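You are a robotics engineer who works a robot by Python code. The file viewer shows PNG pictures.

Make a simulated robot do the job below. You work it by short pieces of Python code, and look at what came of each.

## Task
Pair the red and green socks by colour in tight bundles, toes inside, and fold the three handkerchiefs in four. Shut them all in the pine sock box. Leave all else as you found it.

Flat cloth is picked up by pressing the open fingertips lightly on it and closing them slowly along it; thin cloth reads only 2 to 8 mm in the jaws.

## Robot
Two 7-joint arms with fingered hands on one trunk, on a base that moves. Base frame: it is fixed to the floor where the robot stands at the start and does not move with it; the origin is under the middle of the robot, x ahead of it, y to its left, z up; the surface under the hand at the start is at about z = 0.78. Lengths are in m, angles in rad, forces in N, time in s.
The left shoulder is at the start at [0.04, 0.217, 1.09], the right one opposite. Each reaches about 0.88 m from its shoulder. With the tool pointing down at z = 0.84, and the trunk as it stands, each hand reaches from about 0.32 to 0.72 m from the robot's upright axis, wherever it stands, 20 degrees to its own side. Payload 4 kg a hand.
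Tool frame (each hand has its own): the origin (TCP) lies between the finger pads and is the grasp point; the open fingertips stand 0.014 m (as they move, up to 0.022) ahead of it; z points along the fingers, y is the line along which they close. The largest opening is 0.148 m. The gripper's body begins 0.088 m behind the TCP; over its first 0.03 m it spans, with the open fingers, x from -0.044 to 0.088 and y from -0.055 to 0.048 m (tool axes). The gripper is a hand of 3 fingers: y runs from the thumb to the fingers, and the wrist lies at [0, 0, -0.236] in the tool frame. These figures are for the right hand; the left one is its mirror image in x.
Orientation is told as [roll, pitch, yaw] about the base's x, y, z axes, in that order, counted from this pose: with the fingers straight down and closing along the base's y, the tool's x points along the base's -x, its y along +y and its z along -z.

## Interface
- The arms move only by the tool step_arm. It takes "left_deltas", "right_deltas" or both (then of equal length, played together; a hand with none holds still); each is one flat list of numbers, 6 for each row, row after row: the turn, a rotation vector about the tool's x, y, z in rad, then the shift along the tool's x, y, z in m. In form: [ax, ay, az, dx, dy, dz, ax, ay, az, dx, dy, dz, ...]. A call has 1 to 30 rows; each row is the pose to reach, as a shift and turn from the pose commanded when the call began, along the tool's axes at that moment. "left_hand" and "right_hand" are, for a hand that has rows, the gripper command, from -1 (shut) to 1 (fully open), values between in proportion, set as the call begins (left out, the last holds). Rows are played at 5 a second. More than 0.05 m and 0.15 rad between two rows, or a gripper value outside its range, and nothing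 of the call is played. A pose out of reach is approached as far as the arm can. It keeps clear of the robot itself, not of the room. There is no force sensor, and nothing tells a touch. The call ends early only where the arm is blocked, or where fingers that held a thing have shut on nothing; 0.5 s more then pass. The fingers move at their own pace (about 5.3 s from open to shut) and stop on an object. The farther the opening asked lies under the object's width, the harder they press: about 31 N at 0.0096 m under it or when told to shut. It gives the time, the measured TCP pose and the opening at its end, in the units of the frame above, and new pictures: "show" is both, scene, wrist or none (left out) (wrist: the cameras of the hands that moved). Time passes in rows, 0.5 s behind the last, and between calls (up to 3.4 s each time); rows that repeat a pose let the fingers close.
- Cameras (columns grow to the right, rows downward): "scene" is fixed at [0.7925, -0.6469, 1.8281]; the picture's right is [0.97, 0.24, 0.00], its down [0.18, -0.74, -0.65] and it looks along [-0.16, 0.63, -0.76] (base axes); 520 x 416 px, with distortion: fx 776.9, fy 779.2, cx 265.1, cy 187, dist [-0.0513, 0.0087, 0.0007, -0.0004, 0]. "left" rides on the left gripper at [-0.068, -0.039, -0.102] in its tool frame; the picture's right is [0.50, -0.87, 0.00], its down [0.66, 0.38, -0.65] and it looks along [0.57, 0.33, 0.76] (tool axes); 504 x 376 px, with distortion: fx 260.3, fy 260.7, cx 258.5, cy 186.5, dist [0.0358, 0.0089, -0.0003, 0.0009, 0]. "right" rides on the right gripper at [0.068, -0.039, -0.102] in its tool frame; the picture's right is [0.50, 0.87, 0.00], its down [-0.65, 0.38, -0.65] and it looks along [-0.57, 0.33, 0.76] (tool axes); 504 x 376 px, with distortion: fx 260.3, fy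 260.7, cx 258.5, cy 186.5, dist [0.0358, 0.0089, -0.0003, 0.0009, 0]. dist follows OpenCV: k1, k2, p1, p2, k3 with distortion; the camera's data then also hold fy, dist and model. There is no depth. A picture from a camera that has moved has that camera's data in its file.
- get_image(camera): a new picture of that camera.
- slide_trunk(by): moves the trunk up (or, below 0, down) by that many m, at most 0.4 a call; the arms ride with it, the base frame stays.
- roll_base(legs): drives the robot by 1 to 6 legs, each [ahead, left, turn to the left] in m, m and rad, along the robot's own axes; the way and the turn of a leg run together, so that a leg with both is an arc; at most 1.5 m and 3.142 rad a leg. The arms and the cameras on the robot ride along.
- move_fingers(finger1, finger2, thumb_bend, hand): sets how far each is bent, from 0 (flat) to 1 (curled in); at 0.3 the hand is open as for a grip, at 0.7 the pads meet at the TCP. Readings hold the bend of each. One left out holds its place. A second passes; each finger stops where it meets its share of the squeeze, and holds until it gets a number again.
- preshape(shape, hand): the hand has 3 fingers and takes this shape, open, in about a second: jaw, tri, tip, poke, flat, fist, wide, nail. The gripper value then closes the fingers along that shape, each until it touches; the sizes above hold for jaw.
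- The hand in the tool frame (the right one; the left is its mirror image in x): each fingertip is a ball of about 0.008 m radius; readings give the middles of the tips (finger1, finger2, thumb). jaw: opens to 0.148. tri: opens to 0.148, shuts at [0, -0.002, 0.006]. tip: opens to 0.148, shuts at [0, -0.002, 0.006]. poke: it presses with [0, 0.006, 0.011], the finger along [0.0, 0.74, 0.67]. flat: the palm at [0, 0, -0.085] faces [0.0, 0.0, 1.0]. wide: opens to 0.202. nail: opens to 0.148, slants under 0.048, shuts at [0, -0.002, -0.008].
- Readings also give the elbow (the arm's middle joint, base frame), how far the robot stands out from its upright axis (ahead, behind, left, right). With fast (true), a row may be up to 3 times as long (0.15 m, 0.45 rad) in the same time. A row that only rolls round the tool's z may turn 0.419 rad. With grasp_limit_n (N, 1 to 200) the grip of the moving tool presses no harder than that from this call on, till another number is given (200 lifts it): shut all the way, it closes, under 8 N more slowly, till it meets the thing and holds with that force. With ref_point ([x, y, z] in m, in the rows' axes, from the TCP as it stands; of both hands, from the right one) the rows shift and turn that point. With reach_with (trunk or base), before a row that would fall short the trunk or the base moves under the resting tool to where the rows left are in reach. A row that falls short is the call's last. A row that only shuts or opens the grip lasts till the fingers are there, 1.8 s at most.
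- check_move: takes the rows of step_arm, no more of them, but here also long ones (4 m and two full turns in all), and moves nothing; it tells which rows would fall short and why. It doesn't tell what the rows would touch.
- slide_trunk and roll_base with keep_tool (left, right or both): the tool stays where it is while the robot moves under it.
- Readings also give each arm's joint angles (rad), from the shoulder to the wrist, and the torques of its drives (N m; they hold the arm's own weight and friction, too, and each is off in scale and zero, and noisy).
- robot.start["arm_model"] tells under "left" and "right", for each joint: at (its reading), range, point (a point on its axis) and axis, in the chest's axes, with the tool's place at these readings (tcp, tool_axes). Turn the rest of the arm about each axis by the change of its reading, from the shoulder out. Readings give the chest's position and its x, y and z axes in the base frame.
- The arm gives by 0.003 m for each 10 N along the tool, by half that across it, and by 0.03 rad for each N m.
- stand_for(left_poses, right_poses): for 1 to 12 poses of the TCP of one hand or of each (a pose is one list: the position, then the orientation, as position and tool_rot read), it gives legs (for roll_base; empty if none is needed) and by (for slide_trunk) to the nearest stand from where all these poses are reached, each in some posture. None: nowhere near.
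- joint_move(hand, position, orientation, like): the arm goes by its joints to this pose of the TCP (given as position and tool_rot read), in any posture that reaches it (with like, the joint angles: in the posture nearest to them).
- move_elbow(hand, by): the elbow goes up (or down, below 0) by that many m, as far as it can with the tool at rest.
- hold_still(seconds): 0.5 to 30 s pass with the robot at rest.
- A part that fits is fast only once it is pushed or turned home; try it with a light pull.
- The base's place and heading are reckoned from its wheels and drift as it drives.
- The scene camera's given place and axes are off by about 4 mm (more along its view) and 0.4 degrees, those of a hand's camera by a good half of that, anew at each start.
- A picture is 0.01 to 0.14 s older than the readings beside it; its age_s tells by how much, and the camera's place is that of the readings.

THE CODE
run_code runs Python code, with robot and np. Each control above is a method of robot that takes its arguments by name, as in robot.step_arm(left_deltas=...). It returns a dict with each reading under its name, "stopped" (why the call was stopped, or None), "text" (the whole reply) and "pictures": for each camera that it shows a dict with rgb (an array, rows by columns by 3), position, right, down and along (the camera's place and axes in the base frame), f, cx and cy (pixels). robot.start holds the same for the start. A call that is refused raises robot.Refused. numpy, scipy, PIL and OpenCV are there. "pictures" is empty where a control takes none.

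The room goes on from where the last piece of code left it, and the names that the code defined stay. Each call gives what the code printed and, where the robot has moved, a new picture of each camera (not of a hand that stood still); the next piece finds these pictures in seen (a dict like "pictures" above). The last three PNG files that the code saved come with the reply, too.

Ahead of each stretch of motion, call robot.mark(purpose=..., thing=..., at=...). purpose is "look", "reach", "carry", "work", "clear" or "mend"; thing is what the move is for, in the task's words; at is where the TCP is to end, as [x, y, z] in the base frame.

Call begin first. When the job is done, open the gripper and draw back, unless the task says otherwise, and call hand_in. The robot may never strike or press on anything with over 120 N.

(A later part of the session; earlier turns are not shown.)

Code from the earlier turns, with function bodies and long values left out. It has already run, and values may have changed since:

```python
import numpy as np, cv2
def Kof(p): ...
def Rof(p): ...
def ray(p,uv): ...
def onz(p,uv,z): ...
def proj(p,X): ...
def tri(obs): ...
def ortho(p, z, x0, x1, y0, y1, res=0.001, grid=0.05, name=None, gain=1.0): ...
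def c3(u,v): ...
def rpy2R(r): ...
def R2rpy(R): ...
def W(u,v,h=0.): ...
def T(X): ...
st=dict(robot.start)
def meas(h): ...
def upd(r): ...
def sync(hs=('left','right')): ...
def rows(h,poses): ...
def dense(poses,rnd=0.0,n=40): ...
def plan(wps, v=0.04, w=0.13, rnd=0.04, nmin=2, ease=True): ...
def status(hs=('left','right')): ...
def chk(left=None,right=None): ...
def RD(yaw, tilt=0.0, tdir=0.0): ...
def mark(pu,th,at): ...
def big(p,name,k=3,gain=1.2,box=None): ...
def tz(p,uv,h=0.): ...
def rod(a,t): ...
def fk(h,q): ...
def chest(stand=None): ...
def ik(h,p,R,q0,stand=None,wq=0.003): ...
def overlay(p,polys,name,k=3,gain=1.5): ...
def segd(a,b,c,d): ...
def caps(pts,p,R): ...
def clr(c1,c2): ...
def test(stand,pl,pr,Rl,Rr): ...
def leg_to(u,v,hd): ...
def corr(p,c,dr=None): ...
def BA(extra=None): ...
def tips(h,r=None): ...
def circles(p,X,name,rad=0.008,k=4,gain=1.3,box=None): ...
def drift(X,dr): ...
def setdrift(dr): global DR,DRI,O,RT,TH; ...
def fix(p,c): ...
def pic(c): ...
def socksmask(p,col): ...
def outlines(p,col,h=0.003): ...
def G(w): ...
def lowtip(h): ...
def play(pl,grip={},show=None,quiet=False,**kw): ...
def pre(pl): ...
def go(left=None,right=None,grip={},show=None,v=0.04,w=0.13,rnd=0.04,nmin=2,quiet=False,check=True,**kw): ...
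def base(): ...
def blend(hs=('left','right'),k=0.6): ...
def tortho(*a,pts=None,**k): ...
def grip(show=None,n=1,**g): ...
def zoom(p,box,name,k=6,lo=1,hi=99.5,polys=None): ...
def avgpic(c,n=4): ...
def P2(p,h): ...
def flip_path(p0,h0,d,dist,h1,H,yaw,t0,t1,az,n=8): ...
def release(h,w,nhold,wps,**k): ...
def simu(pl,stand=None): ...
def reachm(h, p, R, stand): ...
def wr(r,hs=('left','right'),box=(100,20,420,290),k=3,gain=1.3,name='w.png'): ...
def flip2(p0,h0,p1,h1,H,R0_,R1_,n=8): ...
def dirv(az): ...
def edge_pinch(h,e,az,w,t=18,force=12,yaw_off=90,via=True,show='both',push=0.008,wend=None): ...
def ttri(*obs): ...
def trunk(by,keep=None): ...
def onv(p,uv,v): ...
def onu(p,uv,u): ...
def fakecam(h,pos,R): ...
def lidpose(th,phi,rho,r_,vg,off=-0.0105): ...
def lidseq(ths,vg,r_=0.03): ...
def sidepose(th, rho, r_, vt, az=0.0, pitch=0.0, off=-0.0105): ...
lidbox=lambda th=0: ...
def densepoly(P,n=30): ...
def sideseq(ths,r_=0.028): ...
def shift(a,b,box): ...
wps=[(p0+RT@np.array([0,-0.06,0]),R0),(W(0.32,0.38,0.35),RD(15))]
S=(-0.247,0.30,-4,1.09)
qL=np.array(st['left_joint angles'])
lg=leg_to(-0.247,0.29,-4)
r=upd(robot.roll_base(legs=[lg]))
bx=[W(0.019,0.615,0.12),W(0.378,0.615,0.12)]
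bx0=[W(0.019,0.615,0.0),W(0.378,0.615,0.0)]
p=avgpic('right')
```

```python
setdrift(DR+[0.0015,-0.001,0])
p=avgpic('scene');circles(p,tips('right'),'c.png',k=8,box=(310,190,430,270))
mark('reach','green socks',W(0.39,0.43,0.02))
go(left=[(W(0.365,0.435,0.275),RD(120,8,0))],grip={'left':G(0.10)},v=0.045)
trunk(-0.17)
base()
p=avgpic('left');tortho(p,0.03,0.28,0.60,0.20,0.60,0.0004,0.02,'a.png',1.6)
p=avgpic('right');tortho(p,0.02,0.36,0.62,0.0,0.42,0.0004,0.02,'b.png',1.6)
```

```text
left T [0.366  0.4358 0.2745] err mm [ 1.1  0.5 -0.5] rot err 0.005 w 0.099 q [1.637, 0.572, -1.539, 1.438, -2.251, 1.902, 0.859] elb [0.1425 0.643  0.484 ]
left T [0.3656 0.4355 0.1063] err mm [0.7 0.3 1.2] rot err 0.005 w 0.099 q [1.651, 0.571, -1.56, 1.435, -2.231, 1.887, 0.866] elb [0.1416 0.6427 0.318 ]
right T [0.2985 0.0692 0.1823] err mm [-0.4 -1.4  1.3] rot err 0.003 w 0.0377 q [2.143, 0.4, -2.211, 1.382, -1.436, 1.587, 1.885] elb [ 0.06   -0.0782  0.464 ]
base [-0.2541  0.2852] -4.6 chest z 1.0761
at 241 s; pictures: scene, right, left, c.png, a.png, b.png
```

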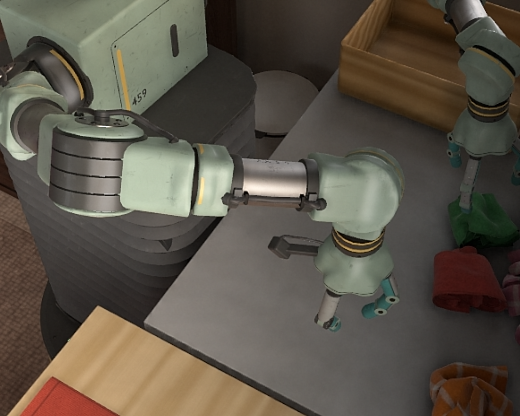

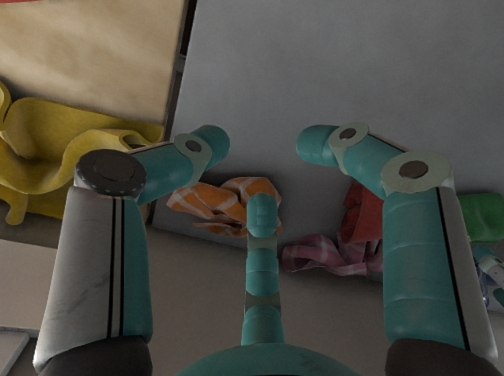

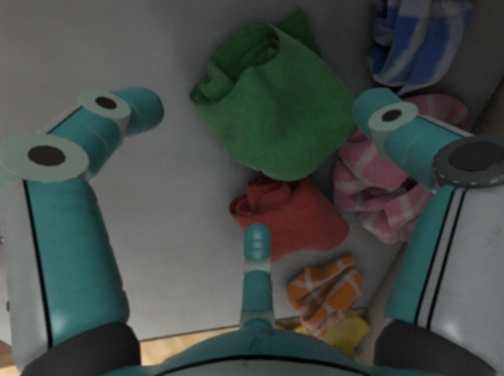

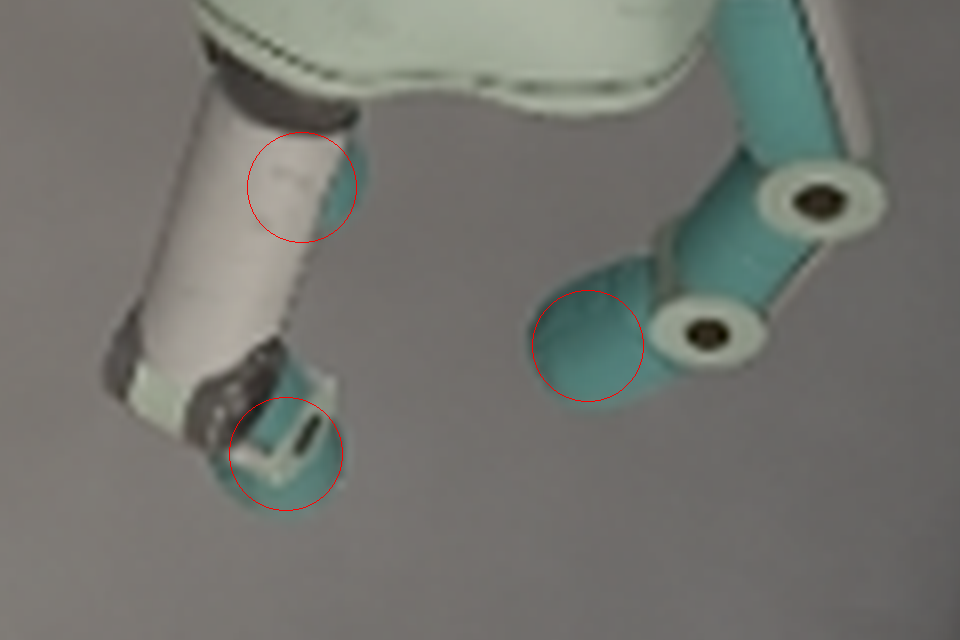

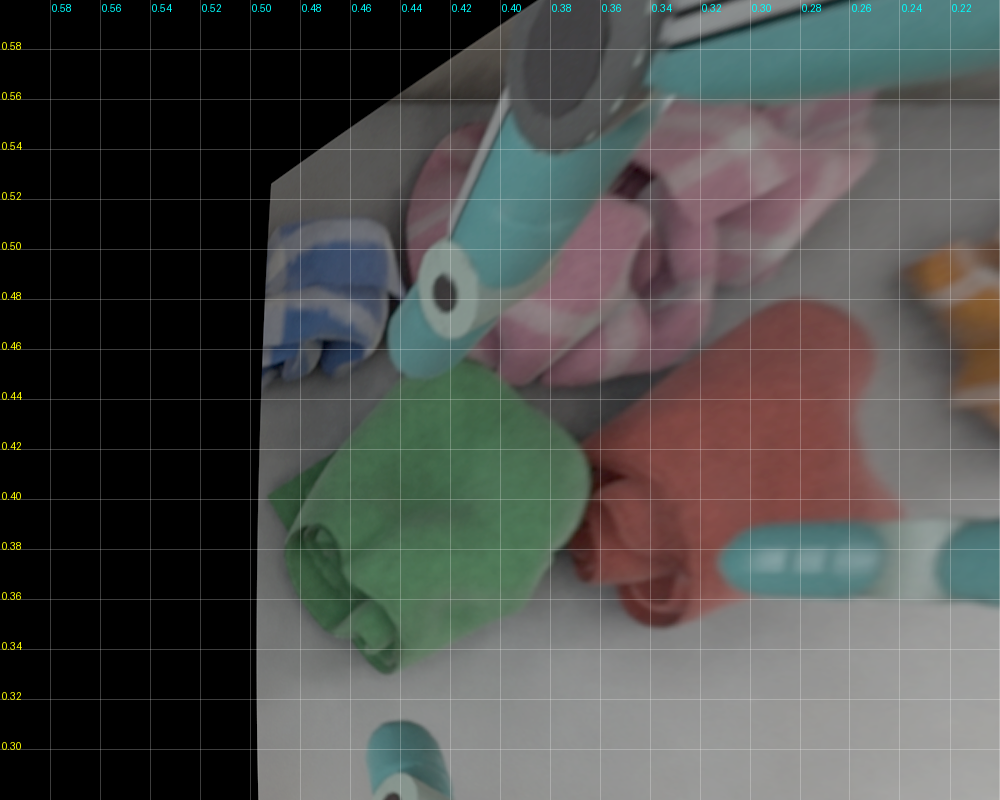

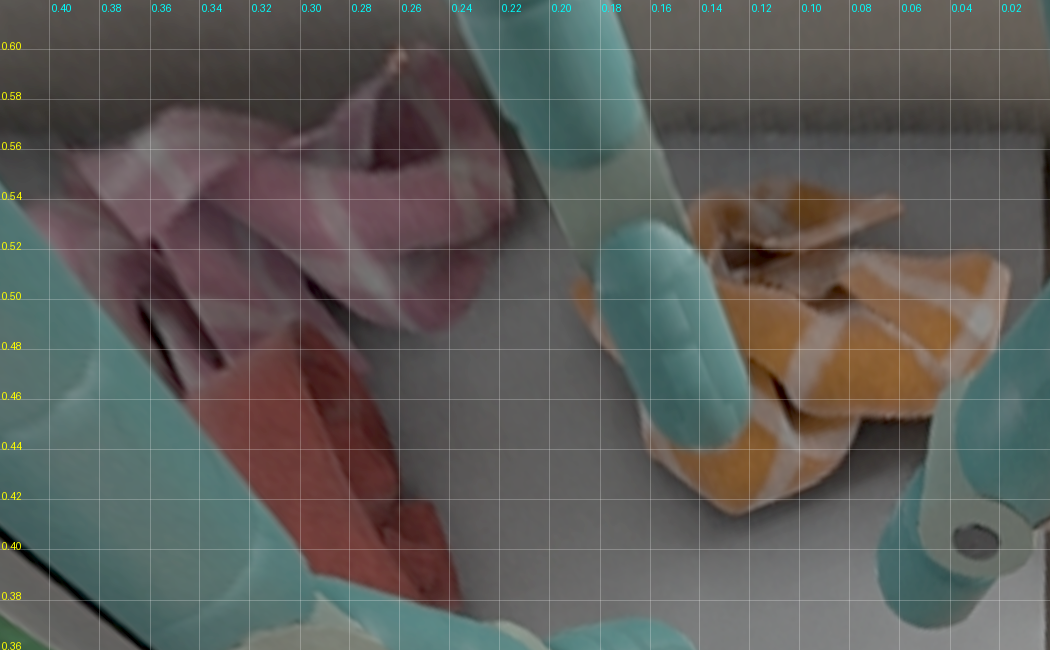

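```python
def tipsat(h,p,R,w):
    r_=w/2+0.008;s=1 if h=='right' else -1
    L=np.array([[s*0.866*r_,0.5*r_,0.006],[-s*0.866*r_,0.5*r_,0.006],[0,-r_,0.006]])
    return p+L@R.T
print(st['left_fingertips'] if 'left_fingertips' in st else None, T(tips('left')), T(tipsat('left',*meas('left'),0.099)))
c=(0.381,0.430,0.017);X=tipsat('left',W(*c),RD(123),0.108);print(T(X))
XX=np.r_[X,X+[0,0,0.02]]
circles(avgpic('left'),XX,'a.png',k=4,box=(130,0,480,280))
circles(avgpic('scene'),XX,'b.png',k=9,box=(410,170,520,290))
```

```text
[[-0.0492, 0.0288, 0.0054], [0.0502, 0.0287, 0.0056], [0.0, -0.0585, 0.0058]] [[0.3173 0.4637 0.0943]
 [0.3666 0.3776 0.1006]
 [0.4166 0.4647 0.1075]] [[0.3171 0.4642 0.0937]
 [0.3665 0.378  0.1002]
 [0.4158 0.4642 0.1072]]
[[0.3258 0.4581 0.011 ]
 [0.3842 0.3681 0.011 ]
 [0.433  0.4638 0.011 ]]
at 241 s; pictures: a.png, b.png
```

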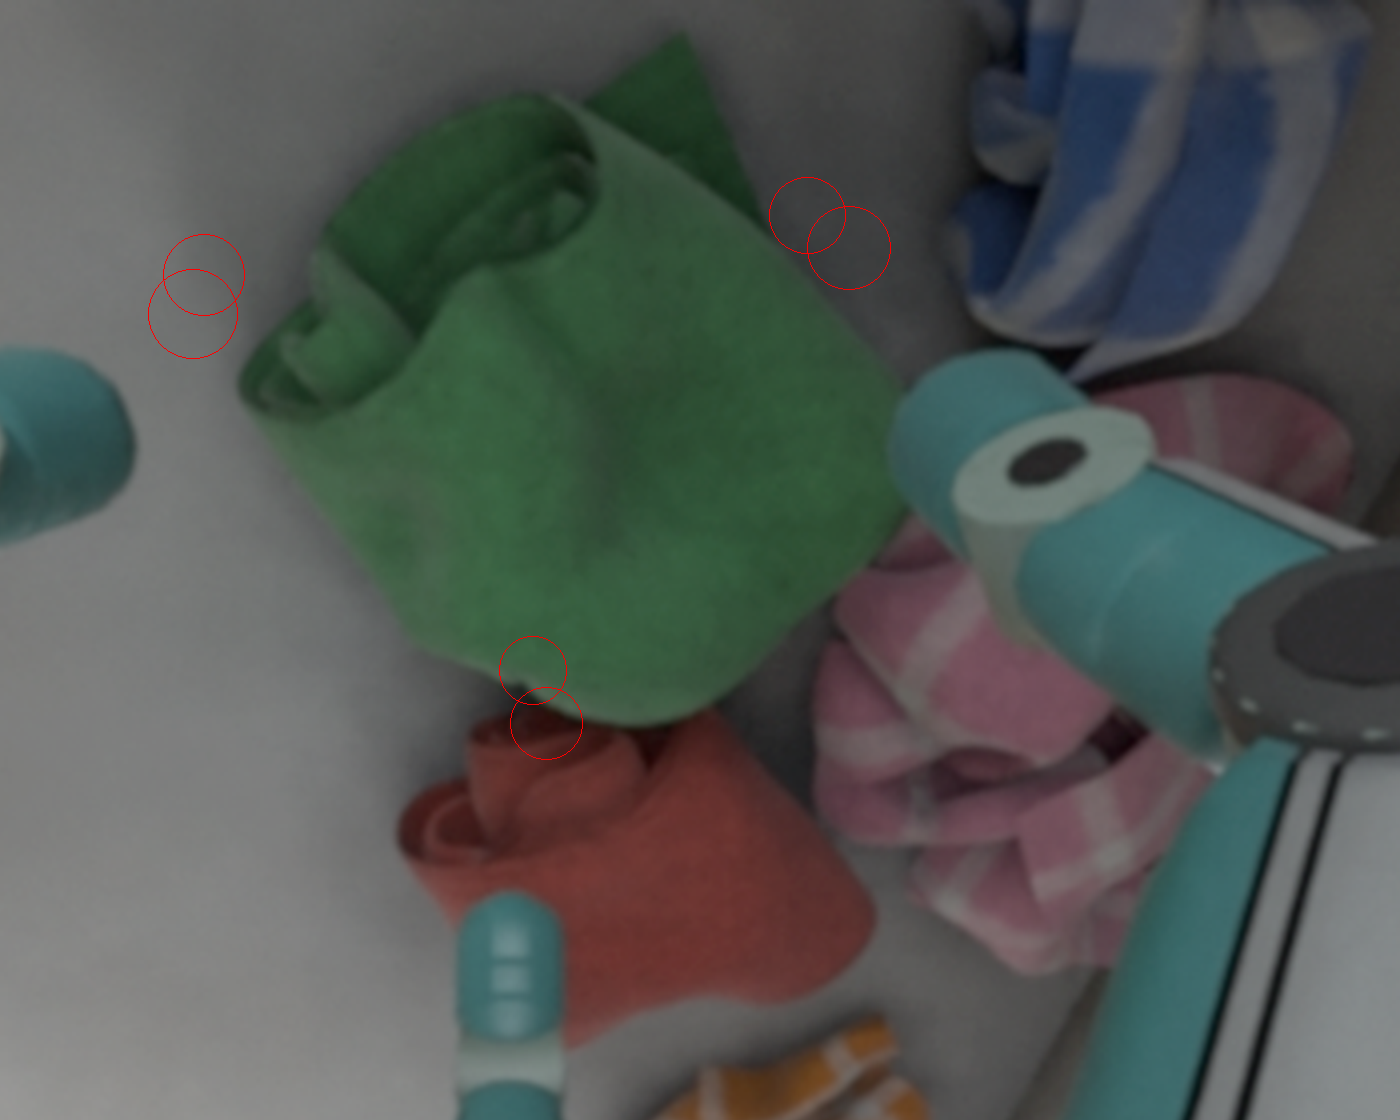

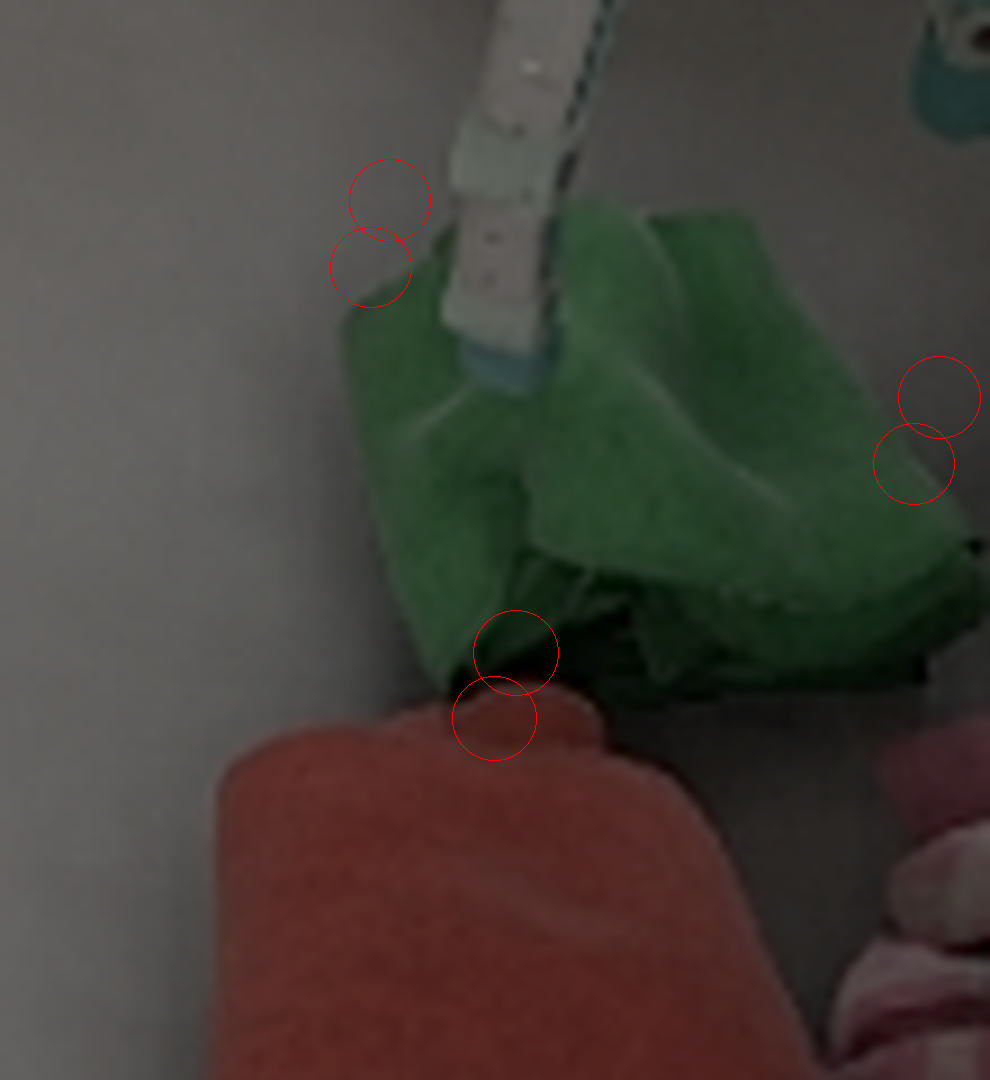

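```python
R=RD(118)
go(left=[(W(0.378,0.429,0.065),R),(W(0.378,0.429,0.0175),R)],grip={'left':G(0.11)},v=0.018,w=0.06,rnd=0.02)
print(lowtip('left'))
p=pic('left');zoom(p,(0,0,504,376),'a.png',k=2)
n=16
pl={'left':[(W(0.378-0.006*s,0.429-0.003*s,0.0175),R) for s in np.linspace(1/n,1,n)]}
r=play(pl,grip={'left':G(0.02)},grasp_limit_n=10)
print(lowtip('left'),st['left_fingertips'])
p=avgpic('left');zoom(p,(80,0,440,300),'b.png',k=3)
p=avgpic('scene');zoom(p,(410,150,520,320),'c.png',k=6)
```

```text
left T [0.3789 0.4288 0.0169] err mm [ 0.9 -0.4 -0.6] rot err 0.005 w 0.109 q [1.51, 0.461, -1.593, 1.162, -2.169, 1.808, 0.71] elb [0.1567 0.6044 0.27  ]
[0.0028 0.0031 0.0029]
left T [0.3728 0.4265 0.0173] err mm [ 0.9  0.2 -0.2] rot err 0.004 w 0.0208 q [1.508, 0.471, -1.592, 1.203, -2.175, 1.81, 0.738] elb [0.1556 0.6082 0.27  ]
[0.0043 0.0037 0.002 ] [[-0.0137, 0.0073, 0.0049], [0.0159, 0.0099, 0.0057], [-0.0003, -0.0189, 0.0073]]
at 255 s; pictures: scene, left, a.png, b.png, c.png
```

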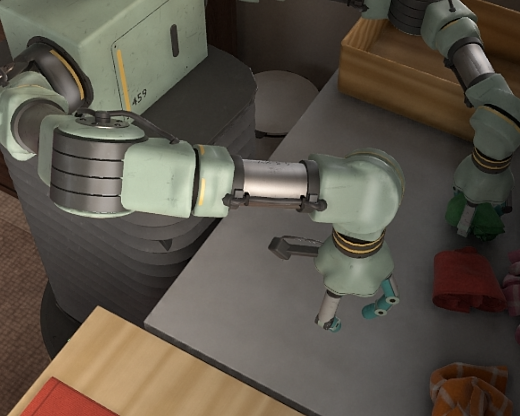

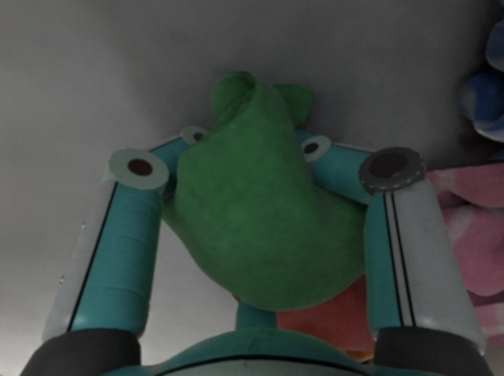

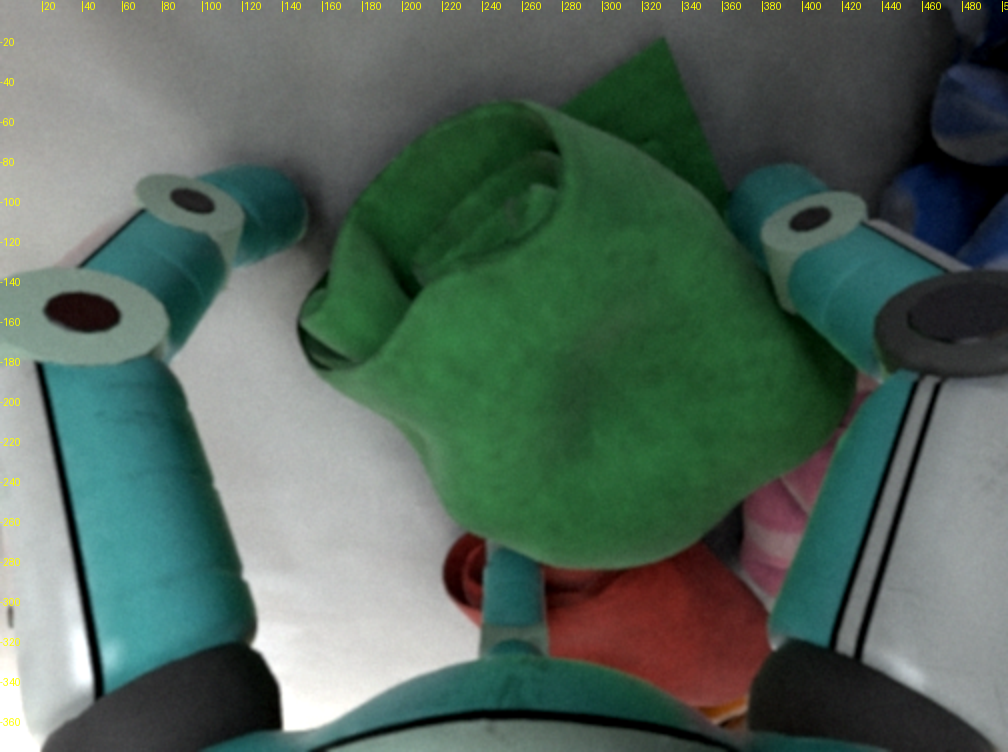

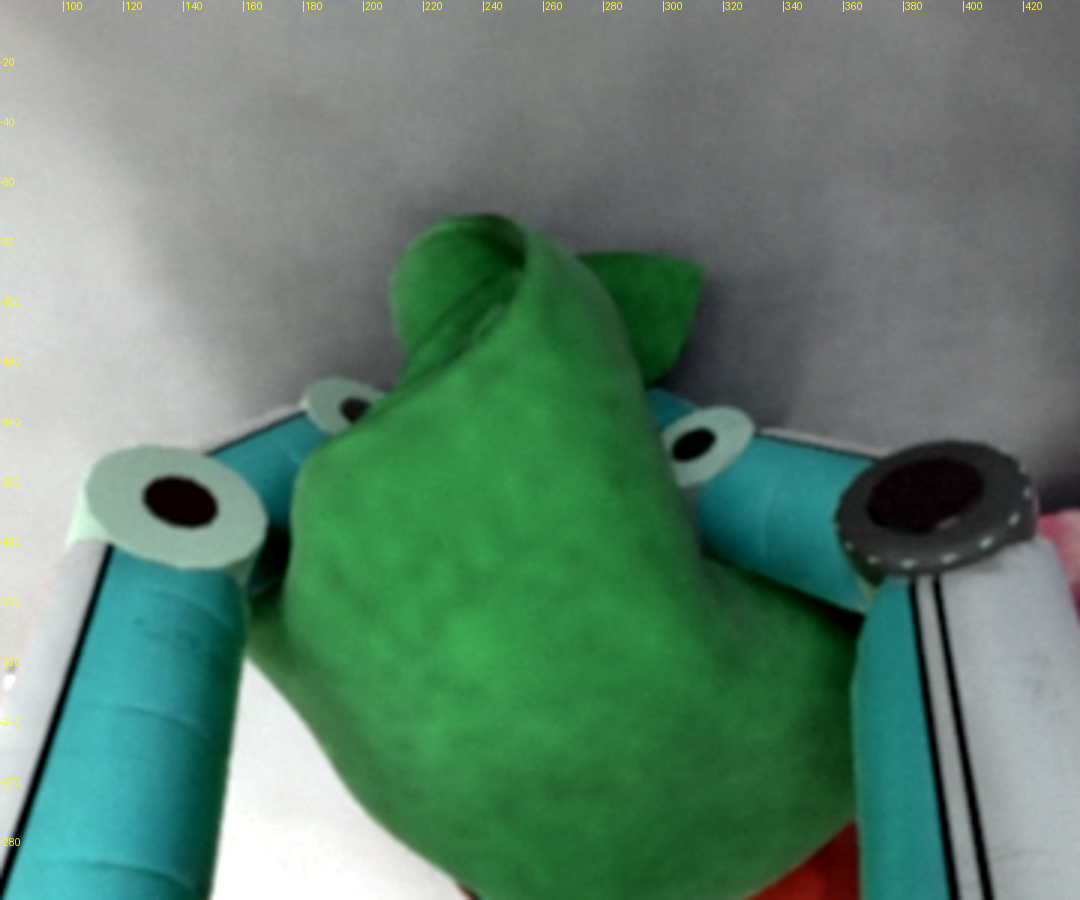

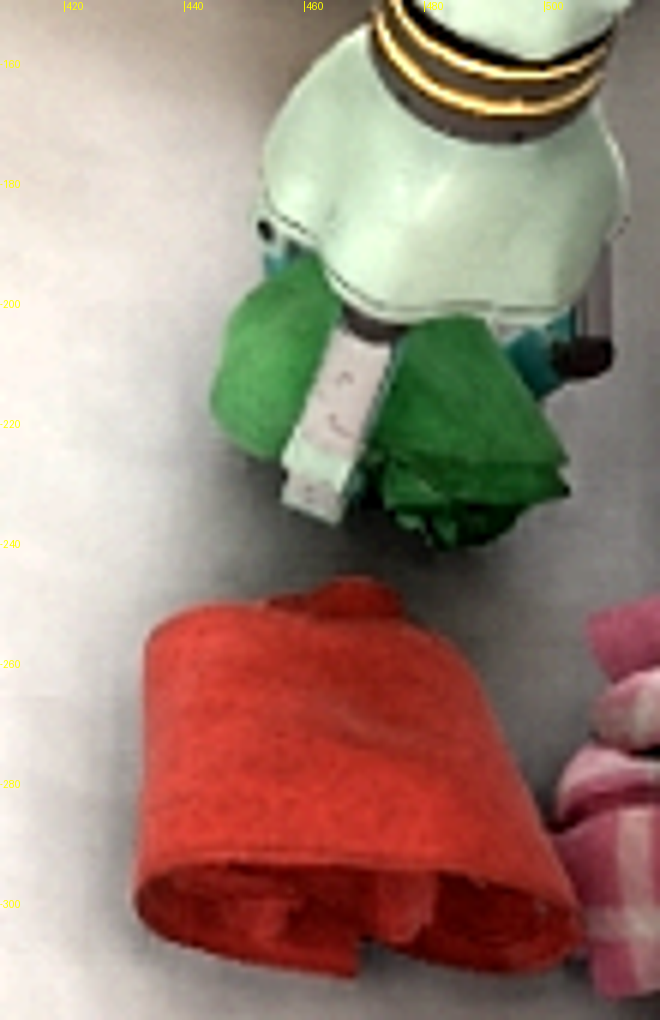

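```python
mark('carry','green socks',W(0.31,0.812,0.03))
go(left=[(W(0.368,0.43,0.12),RD(118)),(W(0.33,0.53,0.215),RD(122,5,45)),(W(0.27,0.76,0.20),RD(135,18,50))],grip={'left':G(0.013)},v=0.04,rnd=0.05)
print(st['left_fingertips'])
pL=avgpic('left');pS=avgpic('scene')
inner=lambda h:densepoly([W(0.029,0.625,h),W(0.368,0.625,h),W(0.368,0.873,h),W(0.029,0.873,h),W(0.029,0.625,h)])
zoom(pL,(0,0,504,376),'a.png',k=3,polys=[inner(0.01),inner(0.12)])
zoom(pS,(320,0,520,170),'b.png',k=6,polys=[inner(0.01),inner(0.12)])
```

```text
left T [0.2702 0.7605 0.1997] err mm [ 0.4  0.4 -0.3] rot err 0.004 w 0.0203 q [2.089, 1.22, -1.84, 1.686, -2.414, 2.11, 0.55] elb [-0.0301  0.8184  0.361 ]
[[-0.0113, 0.004, 0.0037], [0.0122, 0.0094, 0.0048], [0.0001, -0.0157, 0.0053]]
at 260 s; pictures: scene, left, a.png, b.png
```

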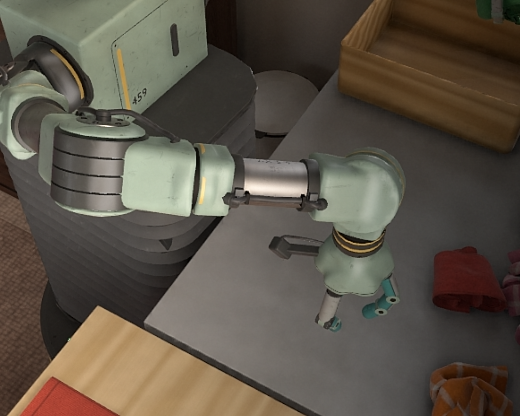

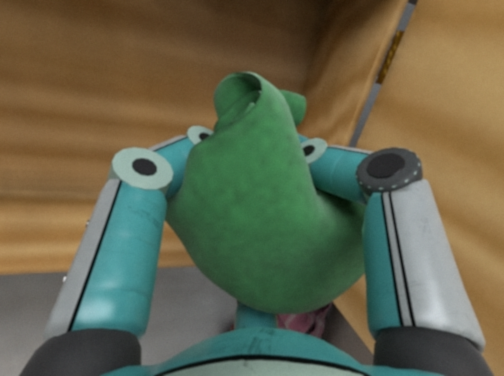

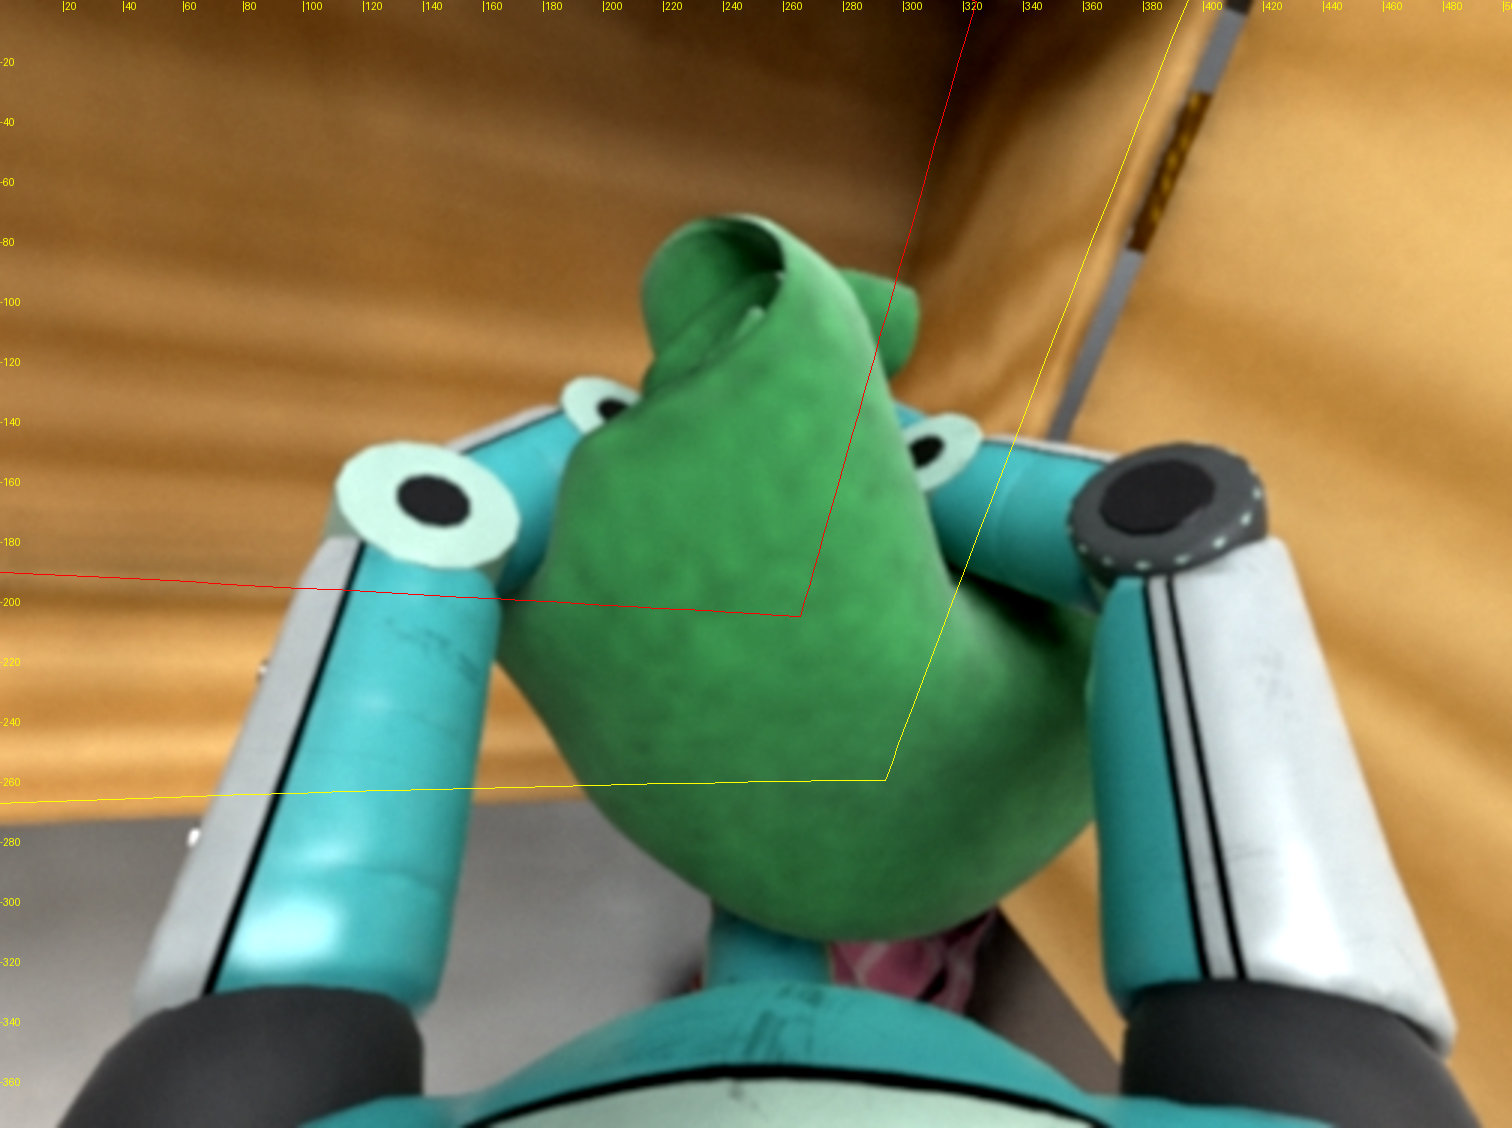

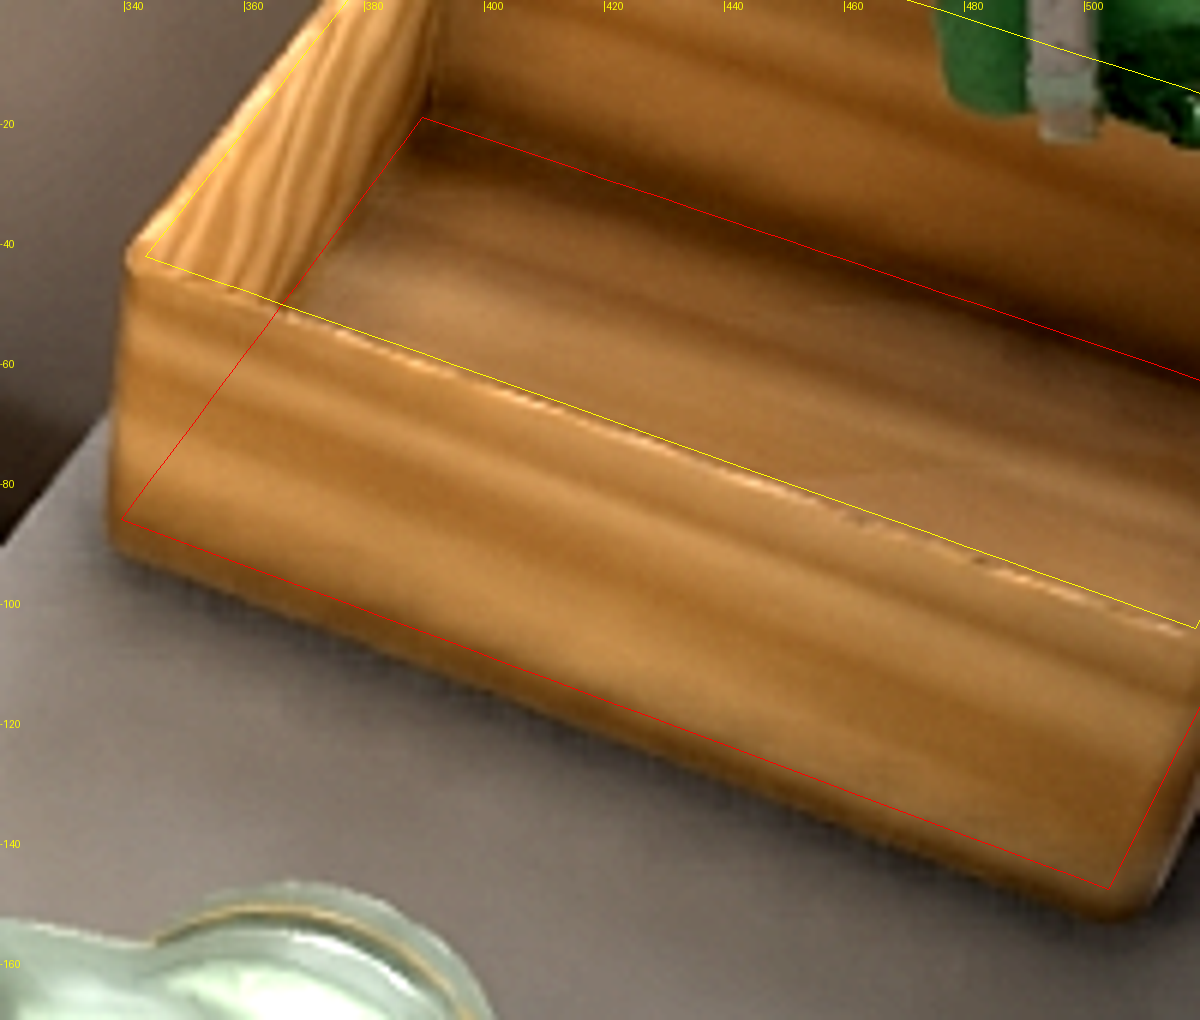

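```python
R=RD(135,20,65)
go(left=[(W(0.296,0.80,0.10),R),(W(0.311,0.819,0.033),R)],v=0.022,w=0.06,rnd=0.03)
print(lowtip('left'))
p=pic('left');zoom(p,(0,0,504,376),'a.png',k=2,polys=[inner(0.01),inner(0.12)])
mark('clear','green socks',W(0.27,0.77,0.2))
z=-R[:,2]
release('left',0.078,9,[(W(0.311,0.819,0.033)+0.05*z,R),(W(0.311,0.819,0.033)+0.13*z,R)],v=0.018)
p=avgpic('left');zoom(p,(60,0,460,300),'b.png',k=3,polys=[inner(0.01),inner(0.12)])
p=avgpic('scene');zoom(p,(320,0,520,170),'c.png',k=5,polys=[inner(0.01),inner(0.12)])
```

```text
left T [0.311  0.8189 0.0319] err mm [-0.  -0.1 -1.1] rot err 0.003 w 0.0203 q [1.637, 1.168, -1.806, 1.426, -2.365, 1.641, 0.691] elb [0.0033 0.8071 0.296 ]
[0.0204 0.015  0.0239]
left T [0.2924 0.7786 0.1543] err mm [ 0.2 -0.1 -0.9] rot err 0.003 w 0.0775 q [1.944, 1.166, -1.834, 1.581, -2.457, 2.033, 0.56] elb [-0.0062  0.8075  0.347 ]
at 268 s; pictures: scene, left, a.png, b.png, c.png
```

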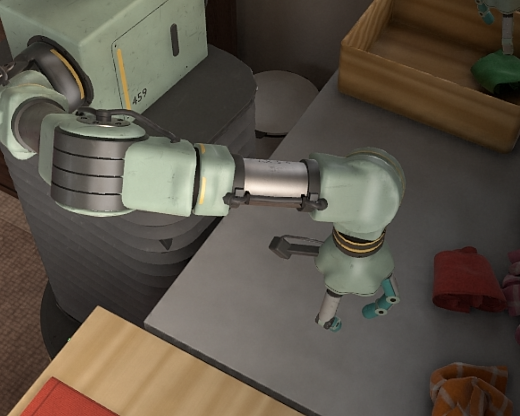

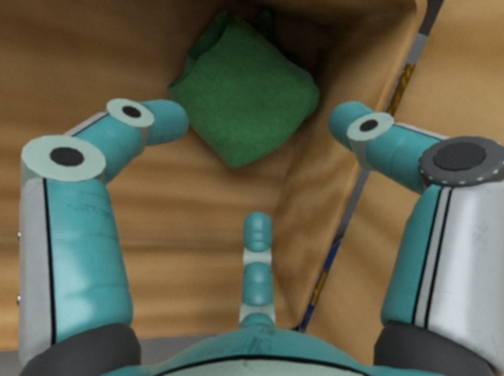

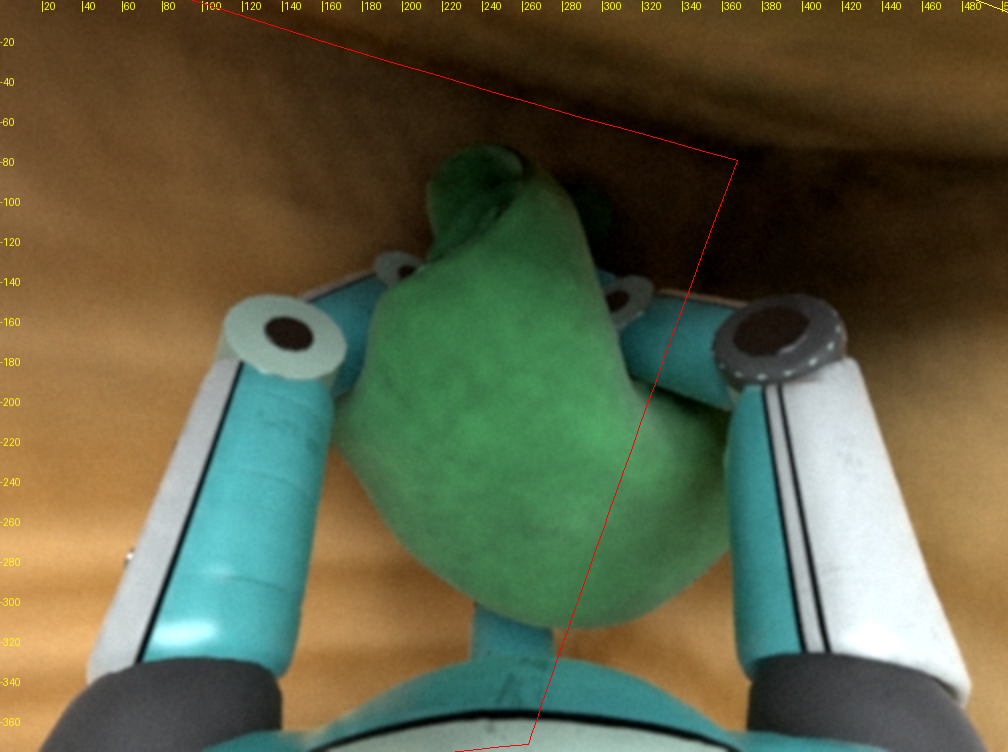

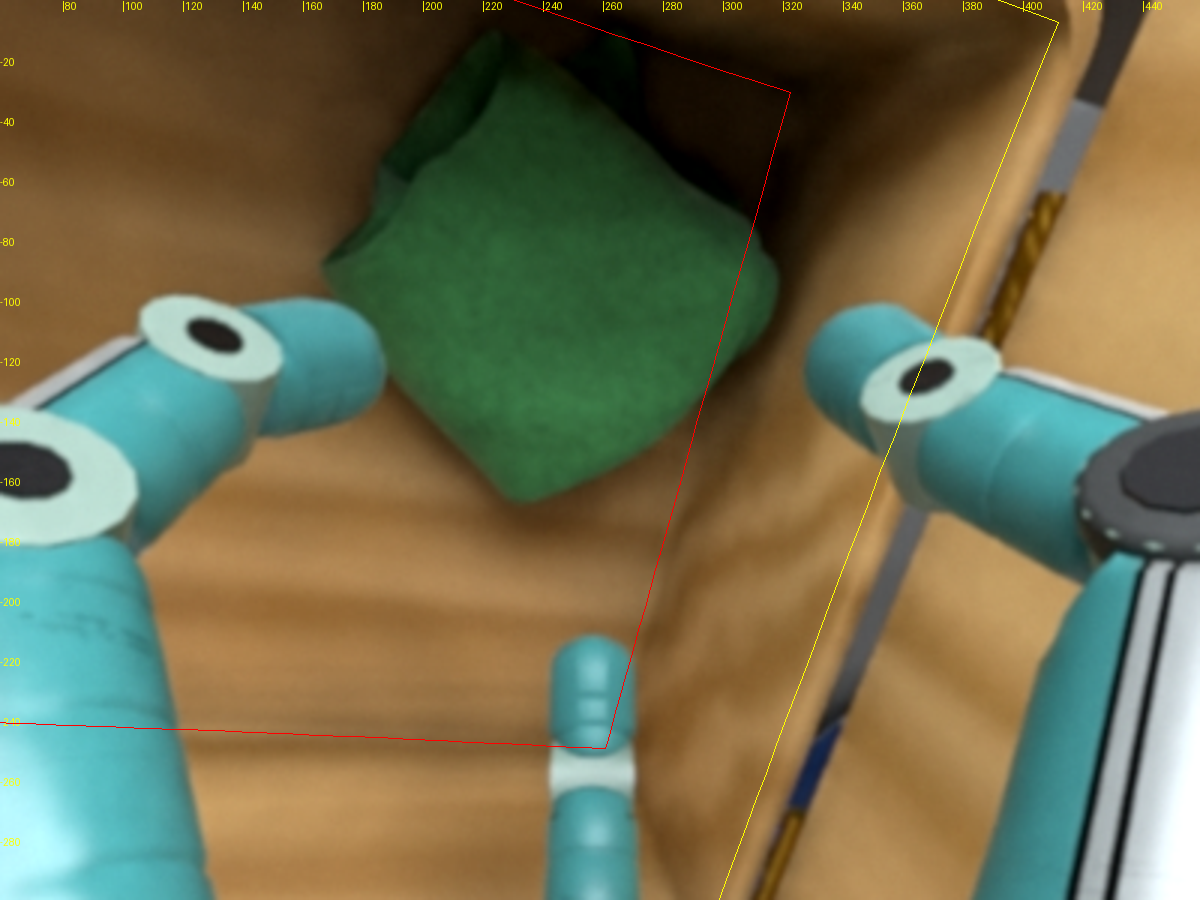

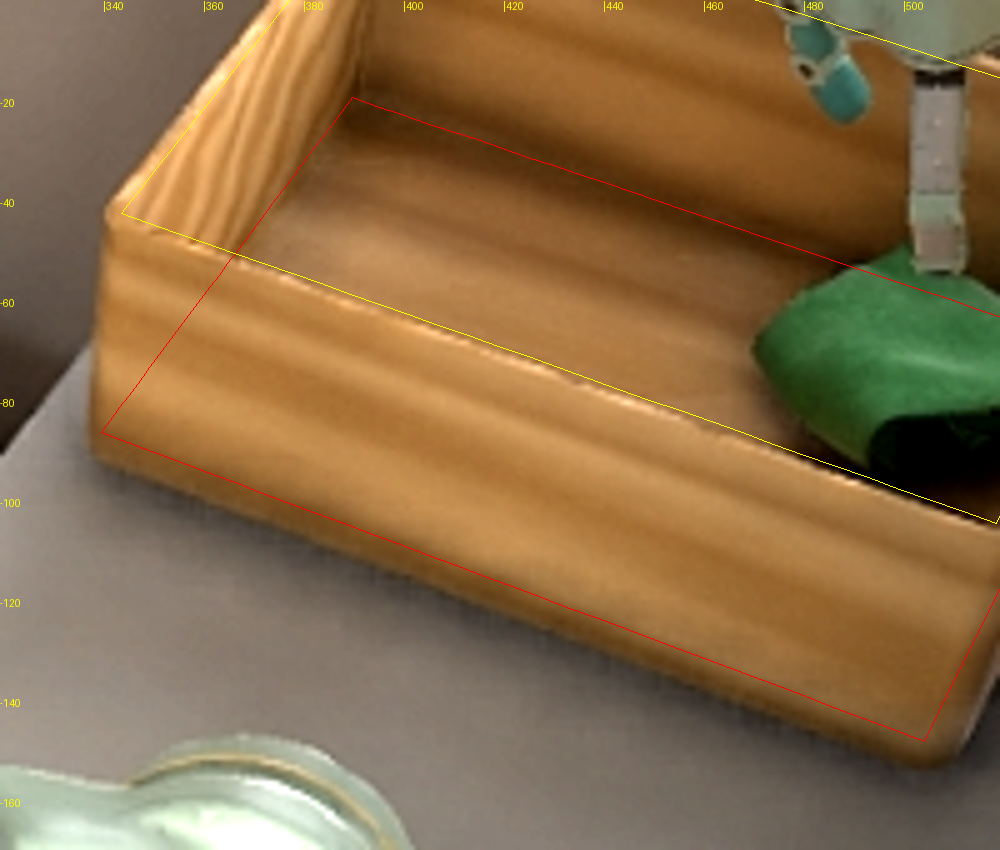

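```python
p=avgpic('left');tortho(p,0.035,0.20,0.40,0.70,0.90,0.0003,0.02,'c.png',1.8)
mark('reach','red socks',W(0.40,0.305,0.02))
go(left=[(W(0.285,0.74,0.20),RD(130,15,50)),(W(0.31,0.52,0.21),RD(118,8,0)),(W(0.385,0.315,0.10),RD(110,10,-15))],grip={'left':G(0.11)},v=0.045,rnd=0.05)
pL=avgpic('left');pS=avgpic('scene')
tortho(pL,0.025,0.30,0.60,0.16,0.46,0.0003,0.02,'a.png',1.6)
tortho(pS,0.025,0.30,0.60,0.16,0.46,0.0003,0.02,'b.png',1.6)
```

```text
left T [0.3854 0.3158 0.1001] err mm [0.6 0.7 0.1] rot err 0.004 w 0.1077 q [1.641, 0.302, -1.573, 1.239, -2.199, 1.787, 0.819] elb [0.1687 0.5475 0.317 ]
at 272 s; pictures: scene, left, c.png, a.png, b.png
```

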